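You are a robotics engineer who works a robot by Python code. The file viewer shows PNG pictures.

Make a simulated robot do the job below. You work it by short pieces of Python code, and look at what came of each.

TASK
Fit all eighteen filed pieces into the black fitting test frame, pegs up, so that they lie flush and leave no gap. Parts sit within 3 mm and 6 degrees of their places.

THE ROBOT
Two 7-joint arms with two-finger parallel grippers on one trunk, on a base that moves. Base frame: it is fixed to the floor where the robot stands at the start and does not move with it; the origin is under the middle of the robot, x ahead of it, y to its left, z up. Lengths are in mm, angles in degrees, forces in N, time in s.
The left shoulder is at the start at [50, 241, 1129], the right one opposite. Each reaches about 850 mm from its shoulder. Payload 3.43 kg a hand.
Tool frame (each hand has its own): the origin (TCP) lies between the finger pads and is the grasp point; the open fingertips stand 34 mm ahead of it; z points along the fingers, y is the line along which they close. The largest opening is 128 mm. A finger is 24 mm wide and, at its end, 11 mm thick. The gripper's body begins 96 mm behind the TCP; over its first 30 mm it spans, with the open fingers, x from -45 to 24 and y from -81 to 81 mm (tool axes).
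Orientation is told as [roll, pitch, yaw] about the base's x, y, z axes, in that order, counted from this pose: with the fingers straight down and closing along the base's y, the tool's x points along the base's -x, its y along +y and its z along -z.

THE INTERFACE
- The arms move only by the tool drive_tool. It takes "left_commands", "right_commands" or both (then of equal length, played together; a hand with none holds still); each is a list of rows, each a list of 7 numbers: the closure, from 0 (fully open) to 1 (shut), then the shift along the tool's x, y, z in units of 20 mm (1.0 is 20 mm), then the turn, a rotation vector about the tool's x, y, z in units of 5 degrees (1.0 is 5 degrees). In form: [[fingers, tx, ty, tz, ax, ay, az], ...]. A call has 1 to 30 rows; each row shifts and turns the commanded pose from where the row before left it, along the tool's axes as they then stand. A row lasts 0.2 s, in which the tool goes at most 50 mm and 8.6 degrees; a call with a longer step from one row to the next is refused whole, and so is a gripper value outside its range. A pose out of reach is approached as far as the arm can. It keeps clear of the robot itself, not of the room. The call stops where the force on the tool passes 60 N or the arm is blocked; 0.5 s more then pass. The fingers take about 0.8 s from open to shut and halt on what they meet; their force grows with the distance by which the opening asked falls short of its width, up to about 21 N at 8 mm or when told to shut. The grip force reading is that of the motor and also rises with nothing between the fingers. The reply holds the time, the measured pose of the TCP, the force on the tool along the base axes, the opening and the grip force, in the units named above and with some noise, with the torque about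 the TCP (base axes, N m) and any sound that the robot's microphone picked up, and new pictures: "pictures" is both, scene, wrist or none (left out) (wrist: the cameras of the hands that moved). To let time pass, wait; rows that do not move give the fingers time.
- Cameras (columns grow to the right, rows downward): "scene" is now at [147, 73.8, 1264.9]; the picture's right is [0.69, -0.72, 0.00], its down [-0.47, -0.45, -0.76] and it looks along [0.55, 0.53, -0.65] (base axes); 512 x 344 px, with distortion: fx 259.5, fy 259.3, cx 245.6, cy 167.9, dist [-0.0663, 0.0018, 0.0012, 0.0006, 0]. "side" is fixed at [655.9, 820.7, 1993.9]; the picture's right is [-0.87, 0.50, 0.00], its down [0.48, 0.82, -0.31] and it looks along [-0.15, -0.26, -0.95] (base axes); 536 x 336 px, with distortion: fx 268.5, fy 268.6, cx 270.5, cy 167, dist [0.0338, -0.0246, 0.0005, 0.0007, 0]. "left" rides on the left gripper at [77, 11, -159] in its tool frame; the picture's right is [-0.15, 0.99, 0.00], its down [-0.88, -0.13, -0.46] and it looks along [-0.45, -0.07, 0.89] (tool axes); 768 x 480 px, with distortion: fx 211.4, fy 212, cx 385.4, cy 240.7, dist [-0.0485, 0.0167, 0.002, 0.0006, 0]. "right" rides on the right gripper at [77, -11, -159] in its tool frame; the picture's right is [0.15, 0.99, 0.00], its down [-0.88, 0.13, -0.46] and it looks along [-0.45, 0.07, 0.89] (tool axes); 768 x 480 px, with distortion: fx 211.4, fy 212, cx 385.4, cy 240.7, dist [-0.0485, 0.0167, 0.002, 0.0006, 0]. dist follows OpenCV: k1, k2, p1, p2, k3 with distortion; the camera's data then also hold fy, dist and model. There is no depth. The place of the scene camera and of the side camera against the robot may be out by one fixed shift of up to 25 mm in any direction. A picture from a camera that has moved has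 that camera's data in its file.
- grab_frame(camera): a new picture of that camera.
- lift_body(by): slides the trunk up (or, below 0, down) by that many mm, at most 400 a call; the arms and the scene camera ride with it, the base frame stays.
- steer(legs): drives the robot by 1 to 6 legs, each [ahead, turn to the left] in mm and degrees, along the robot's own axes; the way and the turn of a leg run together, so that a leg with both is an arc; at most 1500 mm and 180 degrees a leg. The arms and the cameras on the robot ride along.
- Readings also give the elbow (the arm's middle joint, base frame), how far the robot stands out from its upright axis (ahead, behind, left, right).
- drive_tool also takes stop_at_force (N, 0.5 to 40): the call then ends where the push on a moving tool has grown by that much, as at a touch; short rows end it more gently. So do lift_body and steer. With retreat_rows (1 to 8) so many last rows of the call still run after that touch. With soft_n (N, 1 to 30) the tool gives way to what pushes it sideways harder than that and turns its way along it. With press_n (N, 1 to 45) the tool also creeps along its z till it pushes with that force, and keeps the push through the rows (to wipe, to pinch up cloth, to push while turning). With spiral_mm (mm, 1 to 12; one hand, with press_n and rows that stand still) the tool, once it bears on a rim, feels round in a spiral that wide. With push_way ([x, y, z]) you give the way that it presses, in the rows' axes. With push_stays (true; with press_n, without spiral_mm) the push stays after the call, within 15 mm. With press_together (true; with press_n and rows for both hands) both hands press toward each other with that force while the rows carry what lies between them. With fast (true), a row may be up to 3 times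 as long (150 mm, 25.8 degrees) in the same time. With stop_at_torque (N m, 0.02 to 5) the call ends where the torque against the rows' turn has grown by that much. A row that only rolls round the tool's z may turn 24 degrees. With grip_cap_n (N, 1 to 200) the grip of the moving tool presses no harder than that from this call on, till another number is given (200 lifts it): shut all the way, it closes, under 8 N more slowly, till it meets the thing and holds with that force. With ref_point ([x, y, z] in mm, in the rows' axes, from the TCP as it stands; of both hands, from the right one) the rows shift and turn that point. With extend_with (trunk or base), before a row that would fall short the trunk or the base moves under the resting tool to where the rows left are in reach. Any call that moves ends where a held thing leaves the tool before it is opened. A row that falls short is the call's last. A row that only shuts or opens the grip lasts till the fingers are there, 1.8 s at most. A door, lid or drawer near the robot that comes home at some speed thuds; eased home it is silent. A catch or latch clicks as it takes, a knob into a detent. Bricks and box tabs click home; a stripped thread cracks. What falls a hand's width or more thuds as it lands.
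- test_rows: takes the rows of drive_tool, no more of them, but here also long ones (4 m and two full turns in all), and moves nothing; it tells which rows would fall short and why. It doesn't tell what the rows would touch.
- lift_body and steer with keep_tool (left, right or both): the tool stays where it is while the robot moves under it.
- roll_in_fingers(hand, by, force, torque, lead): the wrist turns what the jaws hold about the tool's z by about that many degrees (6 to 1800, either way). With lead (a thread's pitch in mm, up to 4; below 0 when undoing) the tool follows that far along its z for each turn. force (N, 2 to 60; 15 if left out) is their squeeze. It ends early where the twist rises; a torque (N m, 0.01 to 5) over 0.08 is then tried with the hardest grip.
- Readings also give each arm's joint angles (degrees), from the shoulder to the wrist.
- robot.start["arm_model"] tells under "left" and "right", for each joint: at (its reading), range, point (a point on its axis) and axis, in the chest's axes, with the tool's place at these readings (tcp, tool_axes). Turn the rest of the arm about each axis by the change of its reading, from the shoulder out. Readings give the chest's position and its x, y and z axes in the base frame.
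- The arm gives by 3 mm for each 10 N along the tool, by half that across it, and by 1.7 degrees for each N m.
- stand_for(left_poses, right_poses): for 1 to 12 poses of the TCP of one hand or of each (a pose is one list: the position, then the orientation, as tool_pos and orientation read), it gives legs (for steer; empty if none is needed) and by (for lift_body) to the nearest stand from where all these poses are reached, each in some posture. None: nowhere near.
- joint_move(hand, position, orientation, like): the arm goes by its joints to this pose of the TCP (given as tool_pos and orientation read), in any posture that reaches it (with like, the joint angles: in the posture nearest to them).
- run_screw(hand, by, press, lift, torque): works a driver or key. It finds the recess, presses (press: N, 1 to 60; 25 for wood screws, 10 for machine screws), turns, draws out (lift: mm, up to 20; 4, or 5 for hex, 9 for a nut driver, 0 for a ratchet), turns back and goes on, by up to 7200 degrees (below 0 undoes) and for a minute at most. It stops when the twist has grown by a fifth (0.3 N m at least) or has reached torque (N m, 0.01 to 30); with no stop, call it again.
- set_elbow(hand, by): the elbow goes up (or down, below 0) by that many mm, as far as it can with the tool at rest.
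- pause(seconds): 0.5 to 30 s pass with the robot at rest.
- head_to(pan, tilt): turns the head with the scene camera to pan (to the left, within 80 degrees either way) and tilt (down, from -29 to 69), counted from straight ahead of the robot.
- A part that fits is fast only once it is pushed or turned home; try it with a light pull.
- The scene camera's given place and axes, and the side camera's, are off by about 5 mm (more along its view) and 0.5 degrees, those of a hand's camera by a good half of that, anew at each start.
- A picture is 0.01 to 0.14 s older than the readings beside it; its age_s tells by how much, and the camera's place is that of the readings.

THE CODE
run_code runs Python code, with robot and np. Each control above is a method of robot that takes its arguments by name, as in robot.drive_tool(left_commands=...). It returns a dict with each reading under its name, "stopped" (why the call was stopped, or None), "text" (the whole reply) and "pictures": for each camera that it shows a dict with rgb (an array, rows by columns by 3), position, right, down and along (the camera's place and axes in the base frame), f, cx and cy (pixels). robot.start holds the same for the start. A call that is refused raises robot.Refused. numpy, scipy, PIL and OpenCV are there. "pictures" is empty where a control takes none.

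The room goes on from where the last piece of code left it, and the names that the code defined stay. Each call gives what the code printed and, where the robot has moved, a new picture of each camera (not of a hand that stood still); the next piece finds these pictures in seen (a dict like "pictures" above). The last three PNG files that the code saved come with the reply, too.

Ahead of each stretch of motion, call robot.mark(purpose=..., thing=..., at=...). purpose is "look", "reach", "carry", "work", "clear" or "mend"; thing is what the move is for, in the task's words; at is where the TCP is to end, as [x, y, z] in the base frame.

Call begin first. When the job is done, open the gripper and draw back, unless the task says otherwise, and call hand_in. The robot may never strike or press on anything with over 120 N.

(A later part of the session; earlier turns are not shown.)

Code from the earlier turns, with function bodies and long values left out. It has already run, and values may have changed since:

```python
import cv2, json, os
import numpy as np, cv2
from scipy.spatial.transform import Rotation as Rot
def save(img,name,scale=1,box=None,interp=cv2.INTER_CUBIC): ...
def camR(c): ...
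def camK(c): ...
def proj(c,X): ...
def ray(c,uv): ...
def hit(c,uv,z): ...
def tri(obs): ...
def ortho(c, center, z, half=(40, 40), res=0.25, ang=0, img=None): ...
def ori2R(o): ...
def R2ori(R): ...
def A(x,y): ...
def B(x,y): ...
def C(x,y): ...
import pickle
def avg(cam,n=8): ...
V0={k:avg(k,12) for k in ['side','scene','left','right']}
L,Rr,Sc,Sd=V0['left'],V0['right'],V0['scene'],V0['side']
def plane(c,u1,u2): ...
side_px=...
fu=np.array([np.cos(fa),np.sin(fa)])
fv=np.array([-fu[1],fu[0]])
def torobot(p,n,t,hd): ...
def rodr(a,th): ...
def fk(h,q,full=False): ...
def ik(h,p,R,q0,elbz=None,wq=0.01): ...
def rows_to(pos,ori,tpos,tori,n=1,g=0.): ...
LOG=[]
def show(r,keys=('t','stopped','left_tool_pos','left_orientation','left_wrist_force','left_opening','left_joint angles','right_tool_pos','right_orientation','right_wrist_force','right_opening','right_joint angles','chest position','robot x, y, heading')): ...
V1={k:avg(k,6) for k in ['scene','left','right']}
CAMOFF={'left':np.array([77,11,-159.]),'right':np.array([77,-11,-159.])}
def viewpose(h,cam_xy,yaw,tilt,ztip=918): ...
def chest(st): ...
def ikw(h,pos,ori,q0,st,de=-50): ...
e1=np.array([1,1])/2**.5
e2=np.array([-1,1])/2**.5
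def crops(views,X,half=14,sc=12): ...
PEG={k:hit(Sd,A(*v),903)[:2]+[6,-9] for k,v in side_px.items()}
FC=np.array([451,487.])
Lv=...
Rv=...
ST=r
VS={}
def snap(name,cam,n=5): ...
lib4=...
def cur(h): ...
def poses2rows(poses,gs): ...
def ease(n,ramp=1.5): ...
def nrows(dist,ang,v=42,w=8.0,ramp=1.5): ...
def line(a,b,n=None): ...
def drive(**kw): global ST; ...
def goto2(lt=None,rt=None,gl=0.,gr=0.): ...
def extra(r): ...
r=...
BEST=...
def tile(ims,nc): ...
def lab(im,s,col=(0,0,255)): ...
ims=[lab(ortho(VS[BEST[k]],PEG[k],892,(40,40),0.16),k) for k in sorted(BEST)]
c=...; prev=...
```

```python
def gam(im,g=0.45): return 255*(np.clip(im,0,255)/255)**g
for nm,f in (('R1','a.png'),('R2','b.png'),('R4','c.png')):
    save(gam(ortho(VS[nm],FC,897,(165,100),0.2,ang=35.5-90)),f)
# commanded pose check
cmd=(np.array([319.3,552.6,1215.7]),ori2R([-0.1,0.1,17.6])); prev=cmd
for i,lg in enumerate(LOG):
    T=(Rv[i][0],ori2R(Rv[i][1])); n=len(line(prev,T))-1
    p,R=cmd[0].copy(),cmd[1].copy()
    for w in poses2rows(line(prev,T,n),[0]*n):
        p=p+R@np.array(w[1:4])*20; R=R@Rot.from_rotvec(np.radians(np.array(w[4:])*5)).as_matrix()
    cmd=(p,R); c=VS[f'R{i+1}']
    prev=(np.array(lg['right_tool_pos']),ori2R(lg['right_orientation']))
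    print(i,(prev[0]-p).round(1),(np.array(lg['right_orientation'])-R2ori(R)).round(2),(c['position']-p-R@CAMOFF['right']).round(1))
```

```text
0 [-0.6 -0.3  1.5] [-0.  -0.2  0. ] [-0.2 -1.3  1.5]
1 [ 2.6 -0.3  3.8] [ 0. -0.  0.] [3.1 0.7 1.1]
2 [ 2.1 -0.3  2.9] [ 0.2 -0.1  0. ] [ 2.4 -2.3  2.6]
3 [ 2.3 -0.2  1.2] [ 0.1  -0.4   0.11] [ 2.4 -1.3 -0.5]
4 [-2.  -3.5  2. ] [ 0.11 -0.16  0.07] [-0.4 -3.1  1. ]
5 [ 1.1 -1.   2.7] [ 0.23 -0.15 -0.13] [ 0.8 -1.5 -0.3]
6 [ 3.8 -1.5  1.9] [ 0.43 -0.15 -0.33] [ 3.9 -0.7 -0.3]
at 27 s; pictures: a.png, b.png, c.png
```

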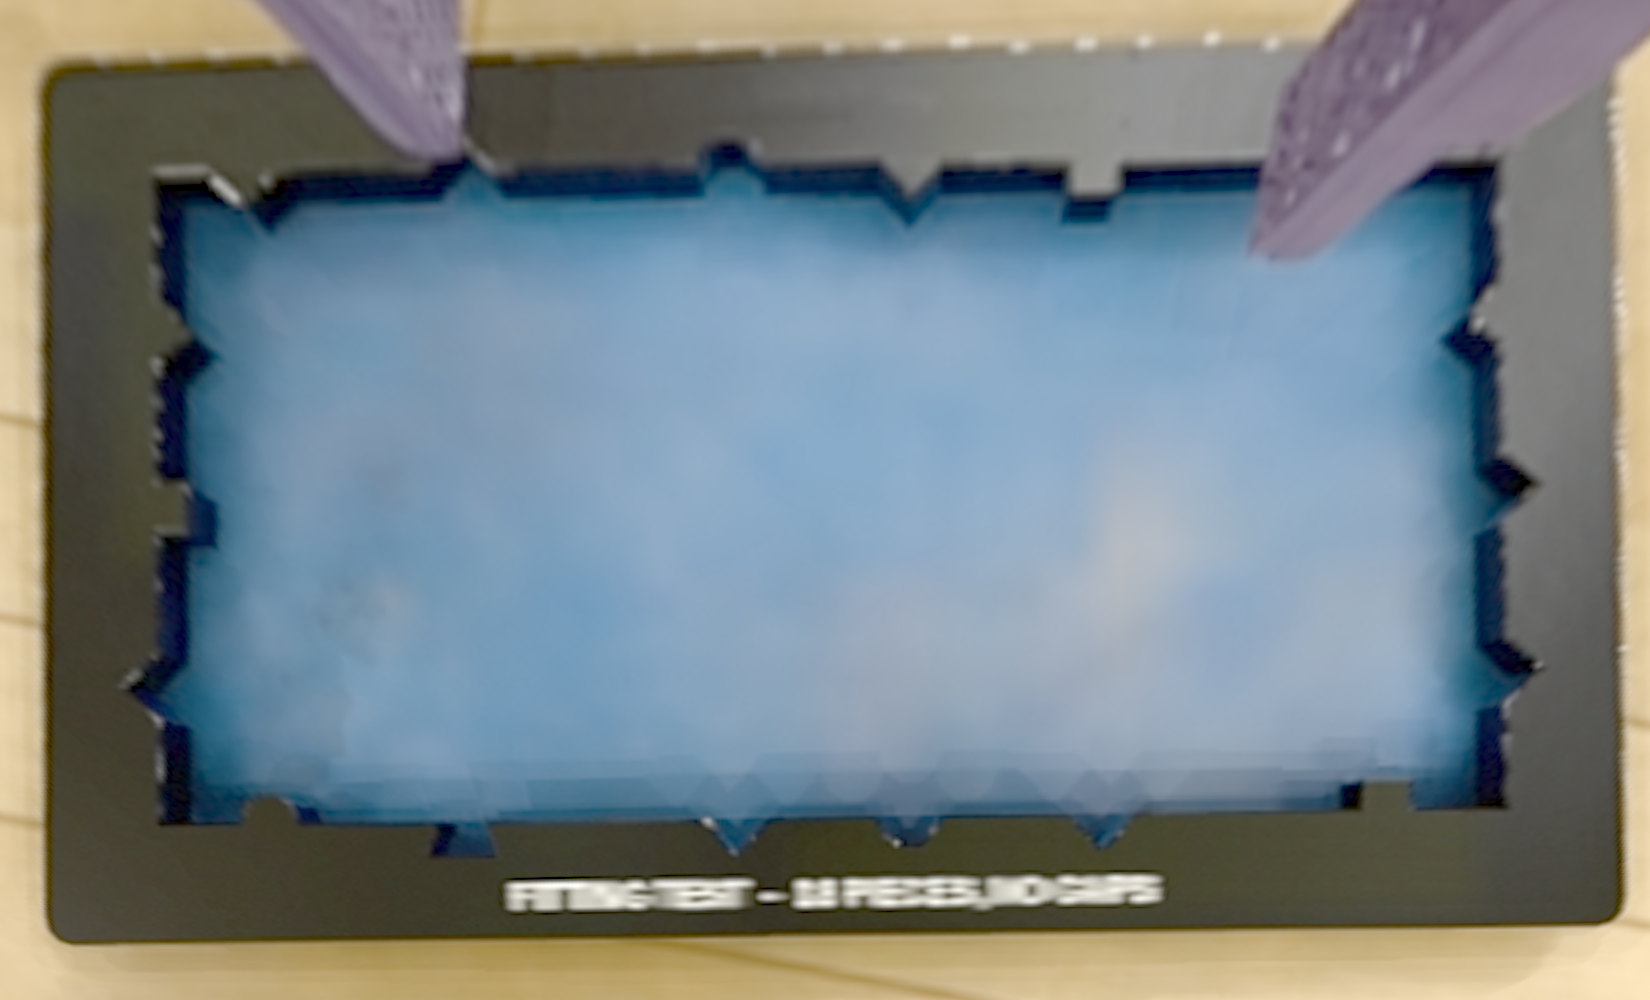

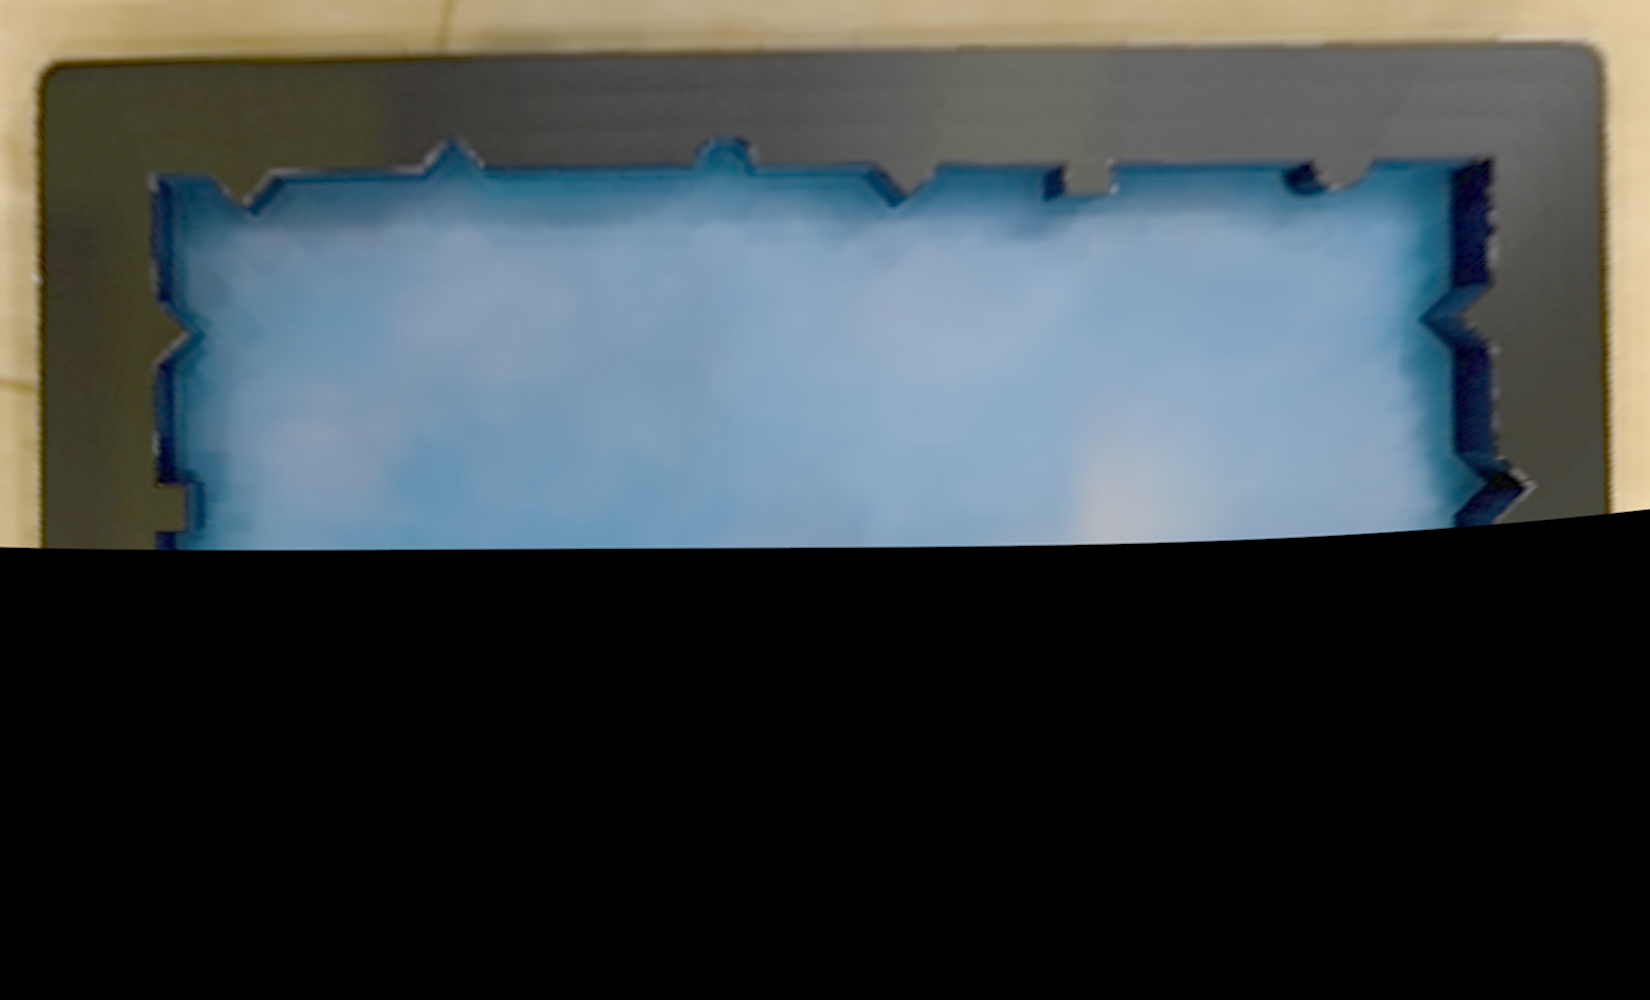

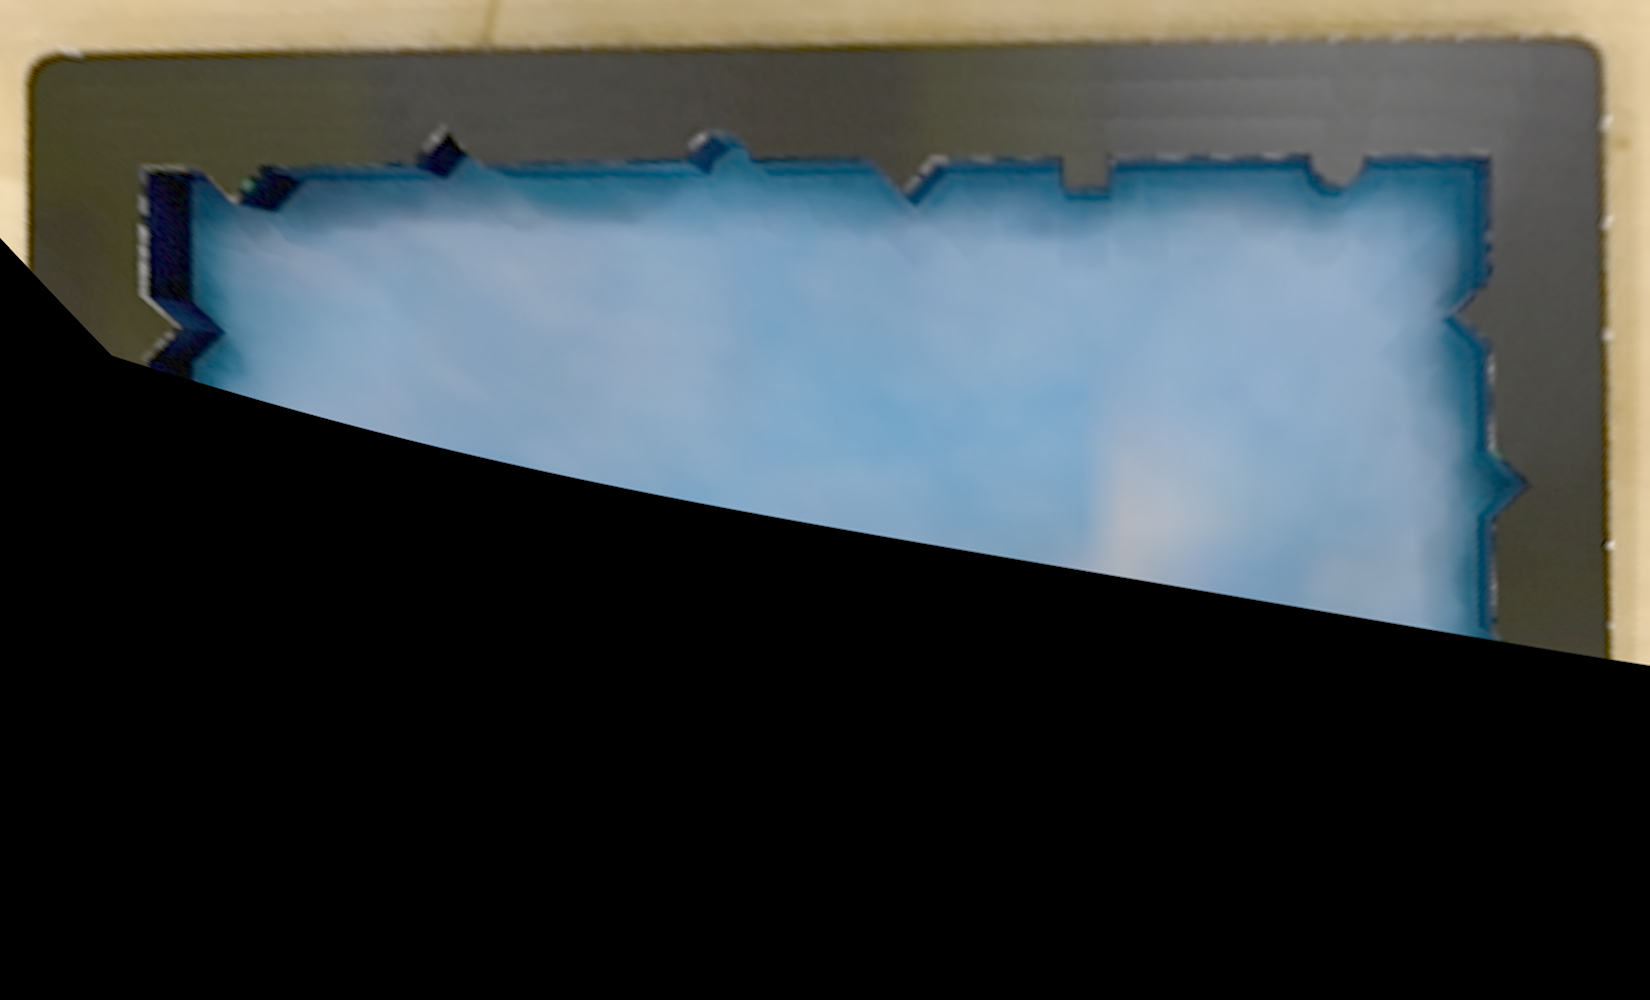

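```python
ANN={
'a':([(122,129),(330,145),(310,415),(104,397)],[('R',1,(196,138),(260,142)),('R',1,(324,283),(319,346)),('D',1,(229,408),(183,403)),('D',-1,(112,262),(118,205))]),
'b':([(621,114),(917,209),(841,418),(552,320)],[('D',1,(699,143),(750,158)),('R',1,(893,282),(870,339)),('D',1,(721,378),(675,362)),('R',-1,(571,254),(595,192))]),
'c':([(1084,127),(1382,93),(1421,390),(1126,428)],[('V',-1,(1155,116),(1228,106)),('R',-1,(1390,168),(1398,230)),('D',-1,(1300,405),(1247,412)),('D',-1,(1109,308),(1101,252))]),
'd':([(217,543),(447,745),(274,947),(39,744)],[('V',1,(338,648),(402,703)),('V',-1,(408,793),(352,858)),('D',-1,(138,830),(100,797)),('R',1,(108,666),(150,619))]),
'e':([(695,562),(903,634),(795,948),(588,878)],[('D',-1,(765,590),(822,608)),('R',-1,(858,765),(838,825)),('D',-1,(724,922),(672,905)),('D',-1,(651,692),(672,638))]),
'f':([(1283,572),(1402,813),(1196,908),(1079,668)],[('V',1,(1338,682),(1378,755)),('O',1,(1320,855),(1252,887)),('O',1,(1148,820),(1118,755)),('D',1,(1162,629),(1203,609))]),
'g':([(60,1197),(335,1112),(412,1330),(136,1420)],[('D',-1,(208,1150),(265,1132)),('V',-1,(363,1180),(387,1260)),('V',1,(275,1378),(197,1402)),('V',-1,(110,1352),(85,1275))]),
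'h':([(571,1186),(797,1077),(917,1312),(688,1423)],[('D',-1,(637,1156),(690,1130)),('D',1,(838,1145),(860,1192)),('O',-1,(838,1355),(768,1387)),('V',1,(633,1313),(598,1243))]),
'i':([(1222,1092),(1397,1215),(1245,1408),(1072,1285)],[('?',1,(1285,1135),(1335,1172)),('D',1,(1325,1305),(1295,1345)),('R',-1,(1190,1368),(1135,1330)),('D',-1,(1145,1195),(1180,1147))]),
'j':([(190,130),(408,178),(363,384),(143,339)],[('D',1,(283,150),(330,160)),('R',-1,(393,250),(377,312)),('O',-1,(296,373),(220,357)),('R',1,(160,262),(174,203))]),
'k':([(606,206),(872,97),(957,305),(692,411)],[('V',-1,(697,166),(775,135)),('R',1,(905,178),(930,235)),('D',-1,(848,347),(798,370)),('V',1,(667,348),(636,275))]),
'l':([(1283,83),(1449,247),(1293,402),(1125,236)],[('V',1,(1337,135),(1397,198)),('?',-1,(1395,300),(1345,350)),('D',-1,(1230,340),(1190,297)),('D',1,(1193,168),(1228,138))]),
'm':([(328,536),(472,790),(250,917),(107,662)],[('D',-1,(364,600),(393,650)),('D',1,(405,832),(360,857)),('V',-1,(218,862),(180,790)),('V',-1,(153,632),(228,592))]),
'n':([(843,522),(1003,765),(733,950),(567,710)],[('R',-1,(928,650),(970,708)),('O',1,(855,875),(788,915)),('D',1,(688,885),(660,848)),('R',1,(678,635),(730,598))]),
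'o':([(1151,612),(1444,620),(1436,829),(1148,817)],[('D',1,(1315,616),(1365,617)),('V',1,(1442,683),(1439,765)),('R',1,(1365,826),(1303,823)),('R',-1,(1149,748),(1150,682))]),
'p':([(318,1022),(512,1207),(272,1447),(84,1258)],[('R',-1,(366,1068),(418,1120)),('D',1,(455,1268),(415,1302)),('O',-1,(207,1382),(152,1328)),('V',1,(130,1213),(187,1157))]),
'q':([(618,1158),(877,1058),(977,1305),(718,1410)],[('V',1,(712,1120),(783,1092)),('V',1,(902,1115),(935,1192)),('R',-1,(880,1347),(812,1372)),('R',-1,(678,1315),(655,1252))]),
'r':([(1125,1163),(1421,1154),(1427,1435),(1134,1446)],[('D',1,(1249,1159),(1295,1158)),('O',-1,(1423,1222),(1425,1298)),('V',-1,(1282,1440),(1197,1443)),('D',1,(1131,1328),(1130,1280))])}
ED={}; COR={}
for n_i,k in enumerate(sorted(ANN)):
    ii=n_i%9; org=np.array([500*(ii%3)+250,500*(ii//3)+250])
    w=lambda p:PEG[k]+(np.array(p)+.5-org)*[0.16,-0.16]
    C4=np.array([w(p) for p in ANN[k][0]]); COR[k]=C4; ED[k]=[]
    for e,(ty,sg,p1,p2) in enumerate(ANN[k][1]):
        a,b=C4[e],C4[(e+1)%4]; Ln=np.linalg.norm(b-a); d=(b-a)/Ln
        ED[k].append((ty,sg,Ln,float(((w(p1)+w(p2))/2-a)@d),float(np.linalg.norm(w(p1)-w(p2)))))
    print(k,'  '.join(f'{t}{"+" if s>0 else "-"} L{L_:.1f} @{p:.1f} w{ww:.1f}' for t,s,L_,p,ww in ED[k]))
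# what the piece must have at the frame
TOP=[('V',-1,18.8),('V',1,60.4),('O',1,114.6),('V',-1,150.2),('R',-1,187.2),('O',-1,238)]
BOT=[('O',-1,21.6),('D',1,60.8),('V',1,114.8),('O',1,149.4),('V',1,188.2),('R',-1,244.8)]
LEF=[('V',-1,31.4),('R',-1,65.8),('V',1,101.4)]; RIG=[('V',-1,32),('V',1,64.6),('V',1,101.6)]
def tm(a,b): return a==b or '?' in (a,b)
sols=[]
def rec(idx,G,used,cost):
    if cost>200: return
    if idx==18: sols.append((cost,dict(G))); return
    c,r_=idx//3,idx%3
    for k in ED:
        if k in used: continue
        for ro in range(4):
            T,Rg,Bm,Lf=[ED[k][(ro+e)%4] for e in range(4)]; cs=0
            if r_==0:
                if not(tm(T[0],TOP[c][0]) and T[1]==TOP[c][1]): continue
            else:
                k2,r2=G[(c,r_-1)]; E=ED[k2][(r2+2)%4]
                if not(tm(T[0],E[0]) and T[1]==-E[1]): continue
                cs+=(T[2]-E[2])**2+(T[3]-(E[2]-E[3]))**2
            if c==0:
                if not(tm(Lf[0],LEF[r_][0]) and Lf[1]==LEF[r_][1]): continue
            else:
                k2,r2=G[(c-1,r_)]; E=ED[k2][(r2+1)%4]
                if not(tm(Lf[0],E[0]) and Lf[1]==-E[1]): continue
                cs+=(Lf[2]-E[2])**2+(Lf[3]-(E[2]-E[3]))**2
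            if r_==2 and not(tm(Bm[0],BOT[c][0]) and Bm[1]==BOT[c][1]): continue
            if c==5 and not(tm(Rg[0],RIG[r_][0]) and Rg[1]==RIG[r_][1]): continue
            G[(c,r_)]=(k,ro); rec(idx+1,G,used|{k},cost+cs); del G[(c,r_)]
rec(0,{},frozenset(),0)
sols.sort(key=lambda s:s[0]); print(len(sols),[round(s[0],1) for s in sols[:5]])
if sols:
    SOL=sols[0][1]
    for r_ in range(3): print([SOL[(c,r_)] for c in range(6)])
```

```text
a R+ L33.4 @17.0 w10.3  R+ L43.3 @27.1 w10.1  D+ L33.1 @16.7 w7.4  D- L43.0 @26.2 w9.2
b D+ L49.7 @17.6 w8.5  R+ L35.6 @17.2 w9.8  D+ L48.8 @24.1 w7.8  R- L34.8 @16.3 w10.6
c V- L48.0 @17.4 w11.8  R- L47.9 @17.1 w10.0  D- L47.6 @23.8 w8.6  D- L48.6 @23.9 w9.1
d V+ L49.0 @32.4 w13.5  V- L42.6 @16.8 w13.7  D- L49.7 @32.7 w8.1  R+ L43.0 @21.7 w10.1
e D- L35.2 @16.8 w9.6  R- L53.1 @27.2 w10.1  D- L35.0 @16.5 w8.8  D- L53.4 @36.1 w9.3
f V+ L43.0 @26.3 w13.3  O+ L36.3 @20.7 w12.0  O+ L42.7 @21.7 w11.5  D+ L36.1 @18.3 w7.3
g D- L46.1 @29.6 w9.6  V- L37.0 @18.4 w13.4  V+ L46.4 @29.7 w13.1  V- L37.7 @18.1 w13.0
h D- L40.1 @16.3 w9.4  D+ L42.2 @16.8 w8.3  O- L40.7 @20.5 w12.3  V+ L42.3 @25.9 w12.5
i ?+ L34.2 @17.2 w10.0  D+ L39.3 @22.4 w8.0  R- L34.0 @16.2 w10.7  D- L39.1 @23.3 w9.5
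j D+ L35.7 @19.1 w7.7  R- L33.7 @16.9 w10.2  O- L35.9 @17.1 w12.4  R+ L34.3 @17.5 w9.7
k V- L46.0 @22.6 w13.4  R+ L36.0 @19.0 w10.0  D- L45.7 @23.1 w8.8  V+ L35.6 @17.2 w12.7
l V+ L37.3 @19.0 w13.9  ?- L35.2 @17.8 w11.3  D- L37.8 @18.8 w9.4  D+ L35.2 @19.1 w7.4
m D- L46.7 @16.4 w9.2  D+ L40.9 @16.8 w8.2  V- L46.8 @16.7 w13.0  V- L40.7 @15.6 w13.6
n R- L46.6 @30.3 w11.5  O+ L52.4 @35.7 w12.5  D+ L46.7 @16.4 w7.4  R+ L53.4 @26.5 w10.2
o D+ L46.9 @30.2 w8.0  V+ L33.5 @16.6 w13.1  R+ L46.1 @16.3 w9.9  R- L32.8 @16.3 w10.6
p R- L42.9 @16.5 w11.8  D+ L54.3 @17.5 w8.4  O- L42.7 @20.9 w12.3  V+ L53.2 @16.7 w12.8
q V+ L44.4 @22.3 w12.2  V+ L42.6 @16.7 w13.4  R- L44.7 @22.7 w11.6  R- L43.4 @21.9 w10.7
r D+ L47.4 @23.5 w7.4  O- L45.0 @17.0 w12.2  V- L46.9 @30.0 w13.6  D+ L45.3 @22.7 w7.7
1 [np.float64(30.1)]
[('m', 3), ('o', 1), ('n', 1), ('g', 1), ('c', 1), ('r', 1)]
[('i', 3), ('j', 3), ('e', 1), ('l', 0), ('b', 2), ('k', 2)]
[('h', 0), ('a', 0), ('p', 1), ('f', 3), ('d', 2), ('q', 0)]
at 27 s; pictures: none, as the robot has not moved
```

```python
lib5=r'''
from scipy.ndimage import map_coordinates, gaussian_filter1d, gaussian_filter
CELL={k:(c,r) for (c,r),(k,ro) in SOL.items()}
# horizontal edges H[(c,j)] on line Y[j] (j=0 top), vertical edges V[(i,r)] on line X[i]
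def side_of(k,s): return ED[k][(SOL[CELL[k]][1]+s)%4]
KEYS={}
for k,(c,r) in CELL.items():
    for s,key in enumerate([('H',c,r),('V',c+1,r),('H',c,r+1),('V',c,r)]):
        ty,sg=side_of(k,s)[:2]
        if ty!='?': KEYS[key]=(ty,sg*(1,1,-1,-1)[s])   # direction +1: towards +y (H) or +x (V)
KL=sorted(KEYS); KI={k:i for i,k in enumerate(KL)}
NO=8
def keypts(ty,sh):
    if ty=='R': w,d=sh[0:2]; return [(-w/2,0),(-w/2,d),(w/2,d),(w/2,0)]
    if ty=='V': w,d=sh[2:4]; return [(-w/2,0),(0,d),(w/2,0)]
    if ty=='O': w,d=sh[4:6]; return [(-w/2*np.cos(a),d*np.sin(a)) for a in np.linspace(0,np.pi,NO+1)]
    if ty=='D': w,w2,d=sh[6:9]; return [(-w/2,0),(-w2/2,d),(w2/2,d),(w/2,0)]
def edgepts(key,fwd,M):
    ty,dr=KEYS[key]; kp=keypts(ty,M['sh']); pos=M['kp'][KI[key]]
    if not fwd: kp=kp[::-1]
    if key[0]=='H': return [(pos+a,M['Y'][key[2]]+dr*b) for a,b in kp]
    return [(M['X'][key[1]]+dr*b,pos+a) for a,b in kp]
def offset(Pn,d):
    # clockwise polygon, moved outward by d
    e=np.roll(Pn,-1,0)-Pn; e/=np.linalg.norm(e,axis=1,keepdims=True); n=np.stack([-e[:,1],e[:,0]],1); n0=np.roll(n,1,0)
    return Pn+d*(n+n0)/(1+(n*n0).sum(1))[:,None]
def cellc(k,M): c,r=CELL[k]; return np.array([(M['X'][c]+M['X'][c+1])/2,(M['Y'][r]+M['Y'][r+1])/2])
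def piecepoly(k,M,d=None):
    c,r=CELL[k]; X,Y=M['X'],M['Y']
    p=[(X[c],Y[r])]+edgepts(('H',c,r),1,M)+[(X[c+1],Y[r])]+edgepts(('V',c+1,r),0,M)+[(X[c+1],Y[r+1])]+edgepts(('H',c,r+1),0,M)+[(X[c],Y[r+1])]+edgepts(('V',c,r),1,M)
    return offset(np.array(p,float),-(M['d'][0] if d is None else d))-cellc(k,M)
def framepoly(M,d=None):
    X,Y=M['X'],M['Y']; p=[(X[0],Y[0])]
    for c in range(6): p+=edgepts(('H',c,0),1,M)
    p+=[(X[6],Y[0])]
    for r in range(3): p+=edgepts(('V',6,r),0,M)
    p+=[(X[6],Y[3])]
    for c in range(5,-1,-1): p+=edgepts(('H',c,3),0,M)
    p+=[(X[0],Y[3])]
    for r in range(2,-1,-1): p+=edgepts(('V',0,r),1,M)
    return offset(np.array(p,float),M['d'][1] if d is None else d)
def outerpoly(M):
    a=M['X'][6]+M['out'][0]; b=M['Y'][0]+M['out'][0]; return np.array([(-a,b),(a,b),(a,-b),(-a,-b)])
def circ(c,r,n=24): a=-np.arange(n)*2*np.pi/n; return np.array(c)+r*np.stack([np.cos(a),np.sin(a)],1)
def rot2(a): a=np.radians(a); return np.array([[np.cos(a),-np.sin(a)],[np.sin(a),np.cos(a)]])
def xf(Pn,pose): return Pn@rot2(pose[2]).T+pose[:2]
def z3(Pn,z): return np.c_[Pn,np.full(len(Pn),z)]
def samples(Pn,step=1.2,marg=1.0):
    e=np.roll(Pn,-1,0)-Pn; Ln=np.linalg.norm(e,axis=1); u=e/Ln[:,None]; sharp=(u*np.roll(u,1,0)).sum(1)<0.88
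    I=[];T=[]
    for i in range(len(Pn)):
        a=marg if sharp[i] else step/2; b=marg if sharp[(i+1)%len(Pn)] else step/2
        if Ln[i]<a+b:
            if not sharp[i] and not sharp[(i+1)%len(Pn)]: I.append(i);T.append(0.5)
            continue
        m=int((Ln[i]-a-b)/step)+1; s=np.linspace(a,Ln[i]-b,m) if m>1 else [(a+Ln[i]-b)/2]
        I+=[i]*m; T+=list(np.array(s)/Ln[i])
    return np.array(I),np.array(T)
def onpoly(Pn,I,T):
    a=Pn[I]; e=Pn[(I+1)%len(Pn)]-a; u=e/np.linalg.norm(e,axis=1,keepdims=True)
    return a+e*T[:,None],np.stack([-u[:,1],u[:,0]],1)
def movecam(c,dp):
    c2=dict(c); R=camR(c)@Rot.from_rotvec(np.radians(dp[3:6])).as_matrix().T
    c2['position']=c['position']+dp[:3]; c2['right'],c2['down'],c2['along']=R; return c2
def drawpoly(im,Pw,center,half,res,ang=0,col=(0,0,255),closed=True):
    q=(Pw[:,:2]-np.array(center)[:2])@rot2(ang); px=np.stack([(q[:,0]+half[0])/res-.5,(half[1]-q[:,1])/res-.5],1)
    cv2.polylines(im,[np.round(px*16).astype(np.int32)],closed,col,1,cv2.LINE_AA,4); return im
def u8(im): return np.clip(im,0,255).astype(np.uint8).copy()
'''
open('lib5.py','w').write(lib5); exec(lib5)
g0=1.2
cw=[np.mean([side_of(SOL[(c,r)][0],s)[2] for r in range(3) for s in (0,2)])+g0 for c in range(6)]
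rh=[np.mean([side_of(SOL[(c,r)][0],s)[2] for c in range(6) for s in (1,3)])+g0 for r in range(3)]
X=np.r_[0,np.cumsum(cw)]; X-=X[-1]/2; Y=-np.r_[0,np.cumsum(rh)]; Y-=Y[-1]/2
kp={k:[] for k in KL}
for k,(c,r) in CELL.items():
    for s,key in enumerate([('H',c,r),('V',c+1,r),('H',c,r+1),('V',c,r)]):
        ty,sg,Ln,ps,_=side_of(k,s)
        if ty=='?': continue
        f=ps-Ln/2; cx=(X[c]+X[c+1])/2; cy=(Y[r]+Y[r+1])/2
        kp[key].append([cx+f,cy-f,cx-f,cy+f][s])
M={'X':X,'Y':Y,'kp':np.array([np.mean(kp[k]) for k in KL]),'sh':np.array([10.5,6.3,13.5,6.8,12,6,8.5,13,6.5]),'d':np.array([0.6,0.6]),'out':np.array([22.]),
   'z':np.array([892.,913.,897.,889.]),'pr':np.array([6.])}
print(len(KL),cw,rh,X,Y)
M['pose']=np.zeros((18,3)); M['peg']=np.zeros((18,2)); NAMES=sorted(CELL); NI={k:i for i,k in enumerate(NAMES)}
for k in NAMES:
    c,r=CELL[k]; ro=SOL[(c,r)][1]; C4=np.roll(COR[k],-ro,0); a=np.array([[-1,1],[1,1],[1,-1],[-1,-1]])*[cw[c]/2,rh[r]/2]; b=C4-C4.mean(0)
    M['pose'][NI[k]]=[*C4.mean(0),np.degrees(np.arctan2((a[:,0]*b[:,1]-a[:,1]*b[:,0]).sum(),(a*b).sum()))]
M['fp']=np.array([*(FC+rot2(-54.5)@np.array([(830-825)*.2,(500-492)*.2])),-54.5+0.8])
ims=[drawpoly(lab(ortho(VS[BEST[k]],M['pose'][NI[k]],892,(36,36),0.24),k),xf(piecepoly(k,M),M['pose'][NI[k]]),M['pose'][NI[k]],(36,36),0.24) for k in NAMES]
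save(tile(ims,6),'a.png')
im=u8(gam(ortho(VS['R1'],FC,897,(165,100),0.2,ang=-54.5)))
drawpoly(im,xf(framepoly(M),M['fp']),FC,(165,100),0.2,-54.5,(255,0,0)); drawpoly(im,xf(outerpoly(M),M['fp']),FC,(165,100),0.2,-54.5,(255,0,0))
for k in NAMES: drawpoly(im,xf(piecepoly(k,M)+cellc(k,M),M['fp']),FC,(165,100),0.2,-54.5,(255,255,0))
save(im,'b.png')
save(np.hstack([VS['R7']['rgb'][35:135,260:350],VS['L5']['rgb'][35:135,345:435]]),'c.png',9,interp=cv2.INTER_NEAREST)
```

```text
45 [np.float64(41.35081873133401), np.float64(34.65737810610758), np.float64(54.4980897023478), np.float64(38.230164366709886), np.float64(50.16400929650034), np.float64(46.37857430628623)] [np.float64(48.04415860388513), np.float64(36.38754571392436), np.float64(43.9997094479426)] [-132.64   -91.289  -56.631   -2.133   36.097   86.261  132.64 ] [ 64.216  16.172 -20.216 -64.216]
at 27 s; pictures: a.png, b.png, c.png
```

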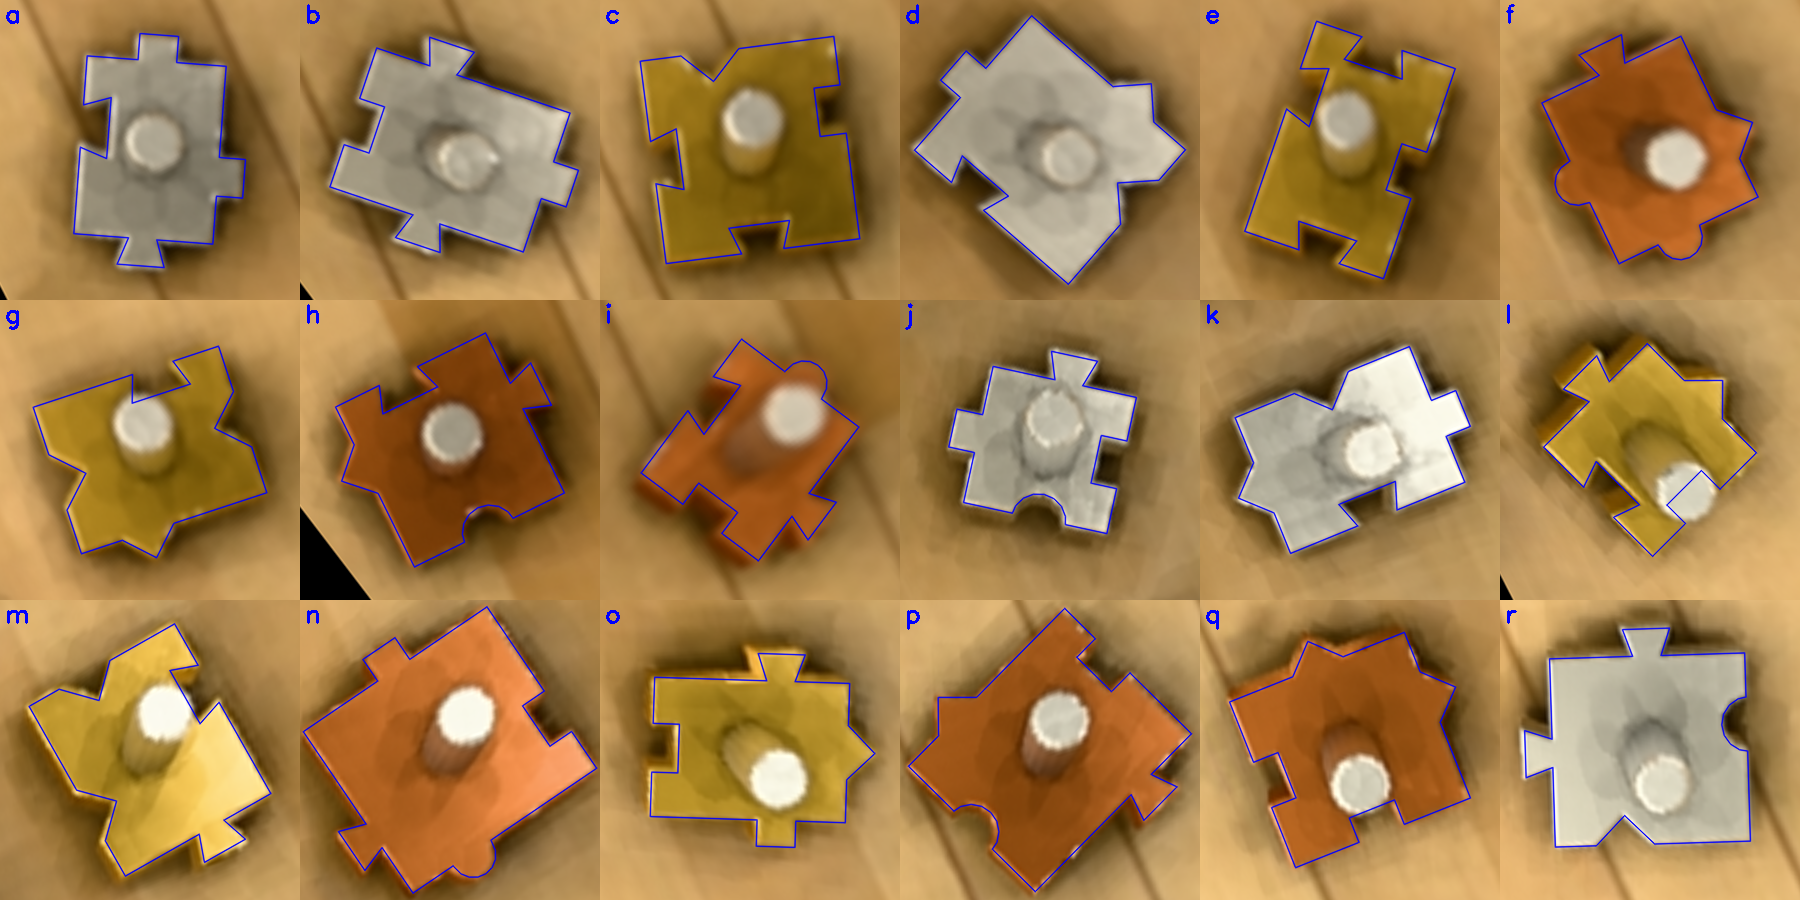

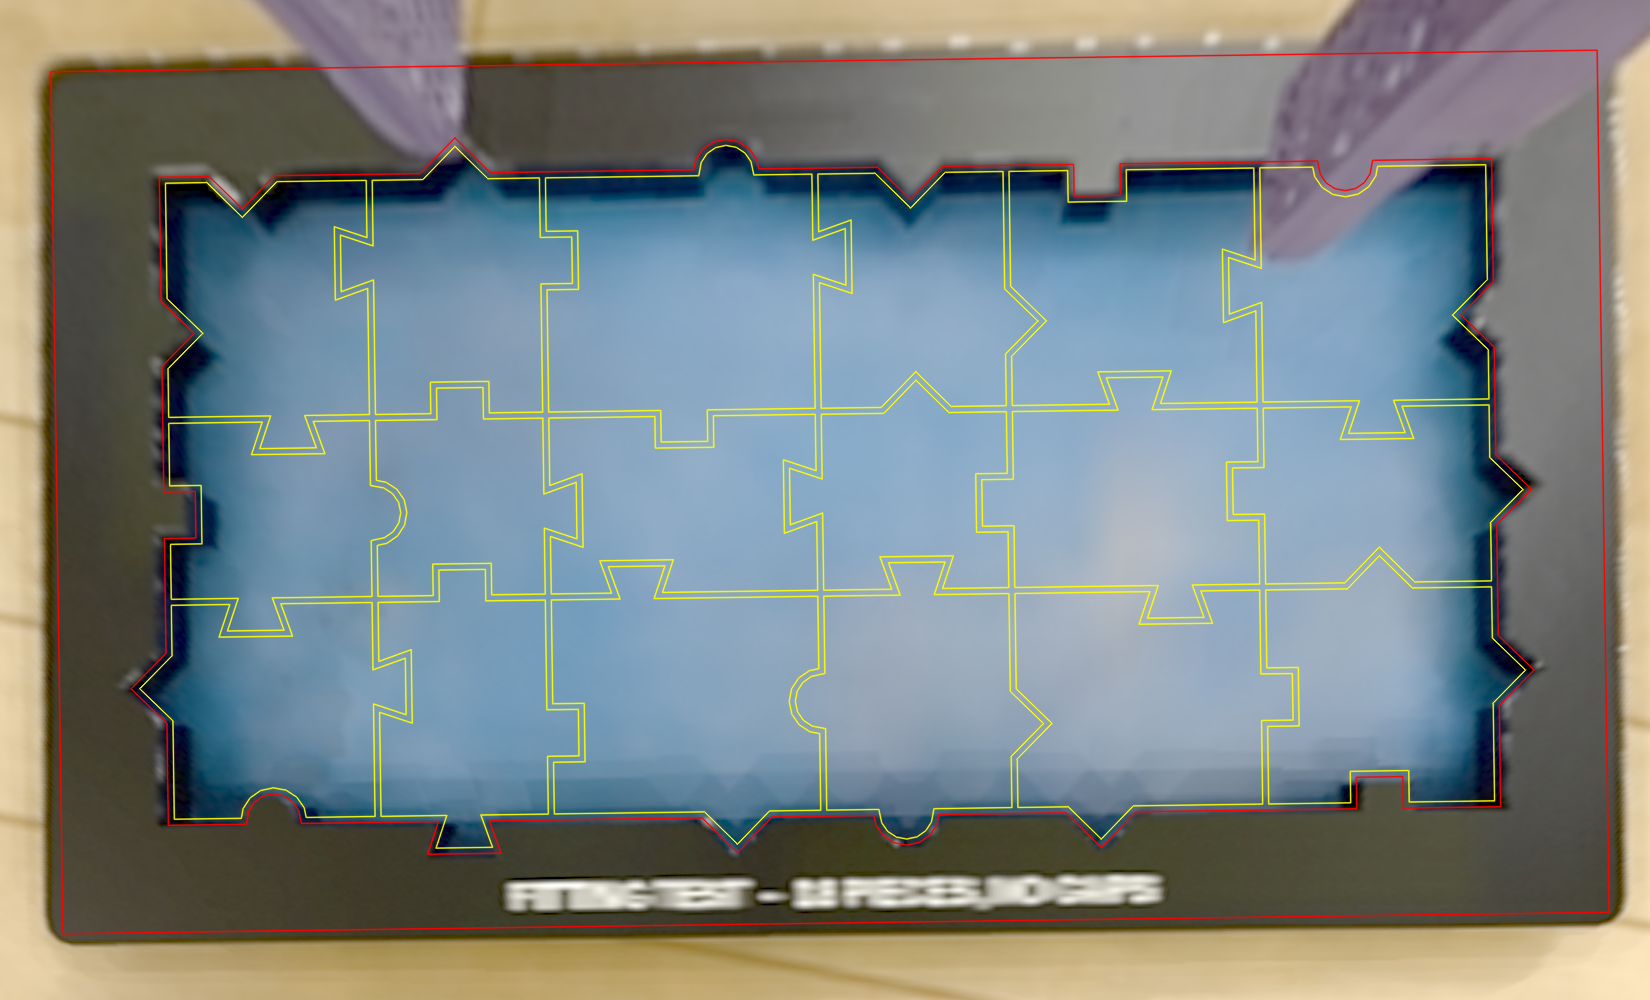

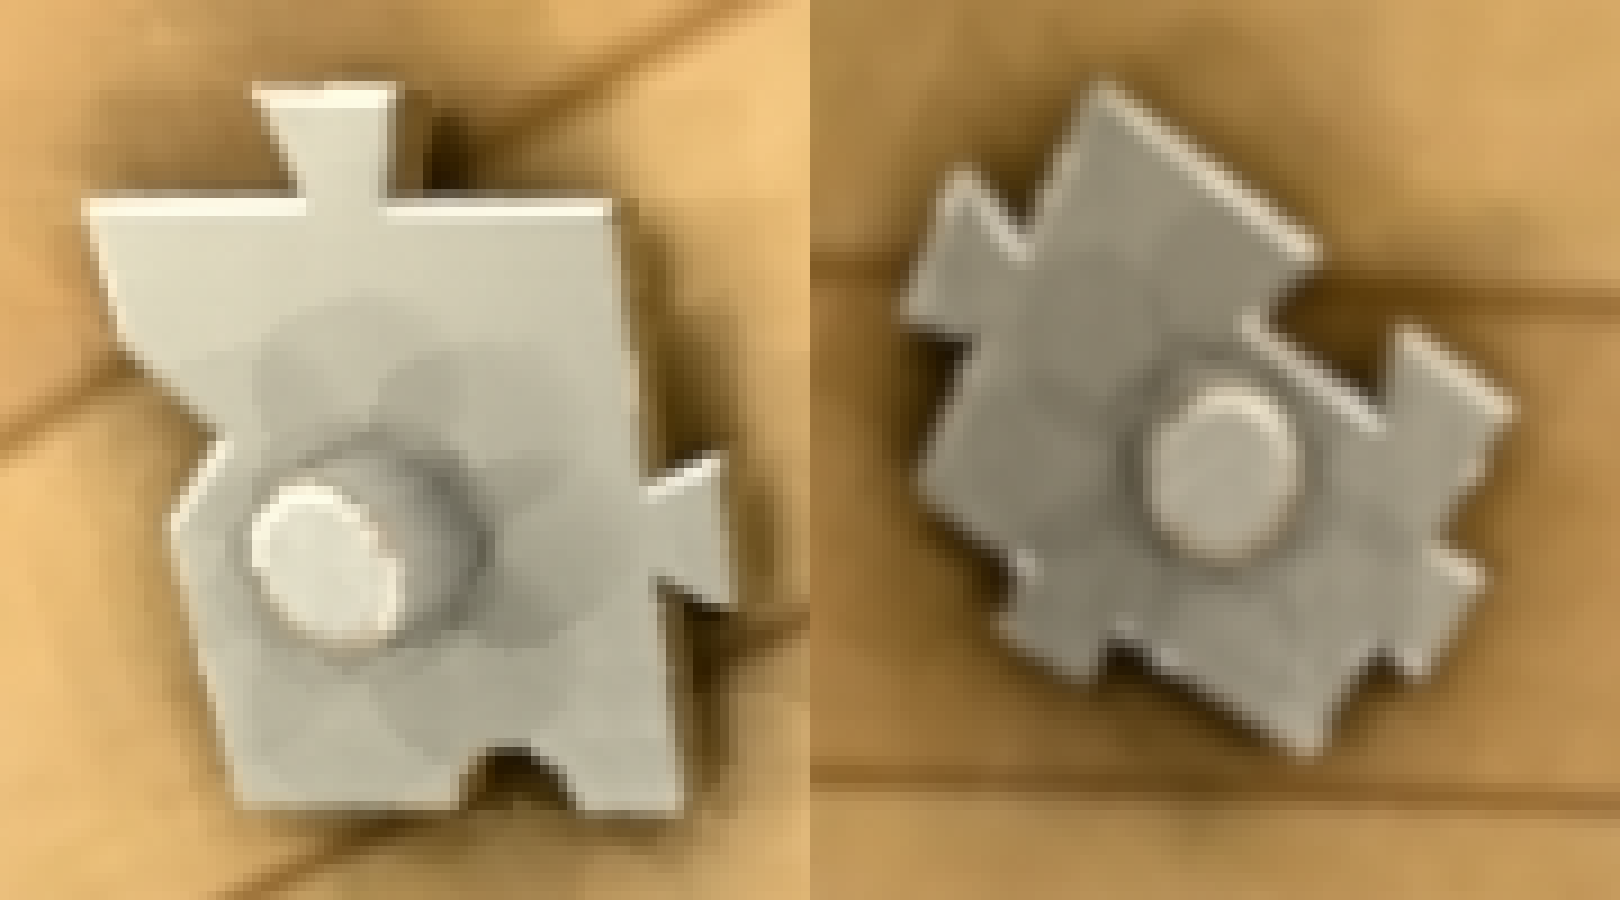

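```python
lib6=r'''
from matplotlib.path import Path as MPath
'''
try:
    exec(lib6); print('mpl ok')
except Exception as e: print(e)
lib6=r'''
def prep(c):
    if 'g' not in c:
        im=c['rgb'].astype(np.float32); c['g']=im; c['gg']=(255*(np.clip(im+3,1,300)/255)**0.5).astype(np.float32)
        r,g,b=im[...,0],im[...,1],im[...,2]
        pur=((b>g+3)&(r>g+2)&(b<1.75*r)&(r+g+b>60)).astype(np.uint8)
        pur=cv2.morphologyEx(pur,cv2.MORPH_OPEN,np.ones((3,3)))
        n,lb,stt,_=cv2.connectedComponentsWithStats(pur); m=np.zeros_like(pur)
        for i in range(1,n):
            if stt[i,4]>300 and stt[i,1]+stt[i,3]>255:
                hull=cv2.convexHull(np.argwhere(lb==i)[:,::-1].astype(np.int32).copy()); 
                if c.get('closed'): m[lb==i]=1
                else: cv2.fillConvexPoly(m,hull,1)
        m=cv2.dilate(m,np.ones((7,7)))
        if c.get('cam') in ('left','right'):
            yy,xx=np.mgrid[:480,:768]
            lim=(311-(xx-215)*0.118) if c['cam']=='left' else (278+(xx-210)*0.115)
            m[yy>lim-5]=1
        m[:4]=1;m[-4:]=1;m[:,:4]=1;m[:,-4:]=1
        c['mask']=m
    return c
def samp(im,uv):
    sh=uv.shape[:-1]; uv=uv.reshape(-1,2)
    return np.stack([map_coordinates(im[...,ch],[uv[:,1],uv[:,0]],order=3,prefilter=False,mode='nearest') for ch in range(im.shape[2])],-1).reshape(sh+(im.shape[2],))
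def okpx(c,uv):
    H,W=c['mask'].shape; u=np.round(uv).astype(int); ins=(u[:,0]>=0)&(u[:,0]<W)&(u[:,1]>=0)&(u[:,1]<H)
    return ins&(c['mask'][np.clip(u[:,1],0,H-1),np.clip(u[:,0],0,W-1)]==0)
def pegocc(c,P3,base,ztop,rad):
    # is the sight line from P3 to the camera blocked by the upright pegs (base: n x 3)
    d=c['position']-P3; occ=np.zeros(len(P3),bool)
    for b,zt in zip(base,ztop):
        t0=np.clip((b[2]-P3[:,2])/d[:,2],0,1); t1=np.clip((zt-P3[:,2])/d[:,2],0,1)
        t=np.clip(((b[:2]-P3[:,:2])*d[:,:2]).sum(1)/np.maximum((d[:,:2]**2).sum(1),1e-9),t0,t1)
        occ|=np.linalg.norm(P3[:,:2]+t[:,None]*d[:,:2]-b[:2],axis=1)<rad
    return occ
def measure(c,P3,N3,win=1.5,key='g',dirv=None):
    # looks for the edge along N3; returns pixel, strength, pixels per mm
    T3=np.stack([-N3[:,1],N3[:,0],np.zeros(len(N3))],1)
    u0=proj(c,P3); dt=proj(c,P3+T3*0.5)-proj(c,P3-T3*0.5); dn=proj(c,P3+N3*0.5)-proj(c,P3-N3*0.5)
    tt=dt/np.linalg.norm(dt,axis=1,keepdims=True); ppm=np.abs(dn[:,0]*tt[:,1]-dn[:,1]*tt[:,0])
    K=int(np.ceil((2*win+2.5)/0.2)); s=np.arange(-K,K+1)*0.2   # pixels across the edge
    step=dn/ppm[:,None]
    uv=u0[:,None,None,:]+s[None,:,None,None]*step[:,None,None,:]+np.array([-.5,.5])[None,None,:,None]*tt[:,None,None,:]
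    pr=samp(c[key],uv).mean(2); d=np.gradient(pr,0.2,axis=1)
    if dirv is None:
        v=pr[:,K+9]-pr[:,K-9]; v/=np.linalg.norm(v,axis=1,keepdims=True)+1e-6
    else: v=np.broadcast_to(np.array(dirv,float)/np.linalg.norm(dirv),(len(P3),3))
    g=(d*v[:,None,:]).sum(2)
    pk=np.zeros_like(g,bool); pk[:,1:-1]=(g[:,1:-1]>=g[:,:-2])&(g[:,1:-1]>g[:,2:])
    sc=np.where(pk,g*np.exp(-0.5*(s/win)**2),-1); j=np.clip(sc.argmax(1),1,2*K-1); ii=np.arange(len(j))
    a,b,cc=g[ii,j-1],g[ii,j],g[ii,j+1]; so=s[j]+0.2*np.clip(0.5*(a-cc)/np.minimum(a-2*b+cc,-1e-6),-1,1)
    return u0+so[:,None]*step,np.where(sc.max(1)>0,b,0),ppm,so
def n3(N): return np.c_[N,np.zeros(len(N))]
def wallw(c,P3,N3,th):
    d=c['position']-P3; return (d[:,:2]*N3[:,:2]).sum(1)*th/(d[:,2]+th)
'''
open('lib6.py','w').write(lib6); exec(lib6)
VS['L0']=dict(V0['left'],cam='left'); VS['R0']=dict(V0['right'],cam='right'); VS['L00']=dict(V1['left'],cam='left'); VS['R00']=dict(V1['right'],cam='right')
for c in VS.values(): prep(c)
# coarse alignment of every piece in every close view
def coarse(c,Pn,z,pegs,rng=6,key='g'):
    I,T=samples(Pn,1.5,1.0); Q,N=onpoly(Pn,I,T); P3=z3(Q,z); ok=okpx(c,proj(c,P3))&~pegocc(c,P3,[np.r_[pegs,z]],[z+21],8.5)
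    if ok.mean()<0.6: return None
    Q,N=Q[ok],N[ok]; cen=Pn.mean(0); res=0.25; hw=55
    im=ortho(c,cen,z,(hw,hw),res,img=c[key]); gx=cv2.Sobel(im,cv2.CV_32F,1,0); gy=-cv2.Sobel(im,cv2.CV_32F,0,1)
    px=np.round((Q[:,0]-cen[0]+hw)/res-.5).astype(int); py=np.round((hw-(Q[:,1]-cen[1]))/res-.5).astype(int); m=int(rng/res); sc=0
    for x,y,n in zip(px,py,N):
        sl=(slice(y-m,y+m+1),slice(x-m,x+m+1)); sc=sc+np.sqrt(np.linalg.norm(gx[sl]*n[0]+gy[sl]*n[1],axis=2))
    j=np.unravel_index(sc.argmax(),sc.shape); return np.array([(j[1]-m)*res,-(j[0]-m)*res])
CO={}
for nm,c in VS.items():
    out=[]
    for k in NAMES:
        ps=M['pose'][NI[k]]; d=np.linalg.norm(ps[:2]-c['position'][:2])/(c['position'][2]-892)
        u=proj(c,np.r_[ps[:2],892.])
        if d>1.25 or not okpx(c,u[None])[0] or (np.r_[ps[:2],892.]-c['position'])@c['along']<50: continue
        o=coarse(c,xf(piecepoly(k,M),ps),892,ps[:2],7)
        if o is not None: CO[(nm,k)]=o; out.append(f'{k}{o.tolist()}')
    print(nm,' '.join(out))
save(np.vstack([np.hstack([VS[n]['rgb']*(1-0.5*VS[n]['mask'][...,None]) for n in p]) for p in (('L5','R1'),('L3','R7'))]),'a.png')
```

```text
No module named 'matplotlib'
<string>:26: RuntimeWarning: invalid value encountered in cast
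L1 h[0.5, 0.0] i[-0.75, -0.75]
R1 b[0.25, -2.5] j[-1.5, -0.5] k[-1.0, 0.25]
L2 f[-0.25, 0.0] g[0.0, -0.25] h[-2.0, -1.5] i[-2.0, -2.0]
R2 b[1.75, -1.0] d[1.0, -1.75] j[-1.25, 1.5] l[-1.25, 3.0]
L3 d[-0.25, 0.0] e[-0.25, -0.5] f[0.25, -0.25] g[0.0, 0.75] h[-1.5, -1.25]
R3 j[-0.25, 0.0] k[-0.25, 0.25] l[0.25, 0.25] m[-0.25, -1.5]
L4 b[-0.75, -0.25] c[1.0, -0.5] d[-0.75, -1.75] e[-0.75, -1.75] f[-0.5, -1.75] g[-0.75, -0.75]
R4 k[0.0, 1.5] l[0.25, 2.25] m[-0.5, 0.0] n[0.75, 0.75]
L5 a[-0.25, -0.25] b[-1.25, -1.5] d[-1.75, -3.25]
R5 m[0.0, 0.5] o[-0.5, 0.25]
R6 l[-1.5, 0.5] m[-1.75, 0.0] n[-0.25, 0.0] o[-1.5, -0.5] q[0.5, 0.0]
R7 n[-1.25, 0.25] p[-0.75, 0.0] q[-1.5, 0.5] r[-0.5, 0.0]
L0 a[1.75, -1.0] b[1.25, -1.25] c[3.0, -1.5] d[1.5, -2.0] e[1.0, -2.0] f[2.0, -2.0] g[1.0, -0.5] h[0.25, -1.0] j[-1.25, 0.75] k[-2.25, 1.0] l[-1.75, 1.75] n[-2.0, 1.5] r[-4.0, 3.0]
R0 p[0.5, 0.25] r[1.0, -0.5]
L00 a[-1.5, 3.0] b[-1.25, 1.0] c[-1.0, 4.0] d[-1.25, -0.75] e[-2.0, 0.25] f[0.75, 0.25] g[-0.75, 2.5] h[-7.0, 7.0] i[-6.5, -1.5] j[-3.75, 2.5] k[-4.25, 2.0]
R00 a[1.0, -1.75] b[1.25, -2.5] c[1.5, -1.25] f[1.75, -1.5] j[-0.5, -0.5] k[-0.75, 0.0] l[0.0, 0.5] o[-1.0, -2.25] p[0.25, -1.75] q[0.25, -1.25] r[-0.25, -2.25]
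at 27 s; pictures: a.png
```

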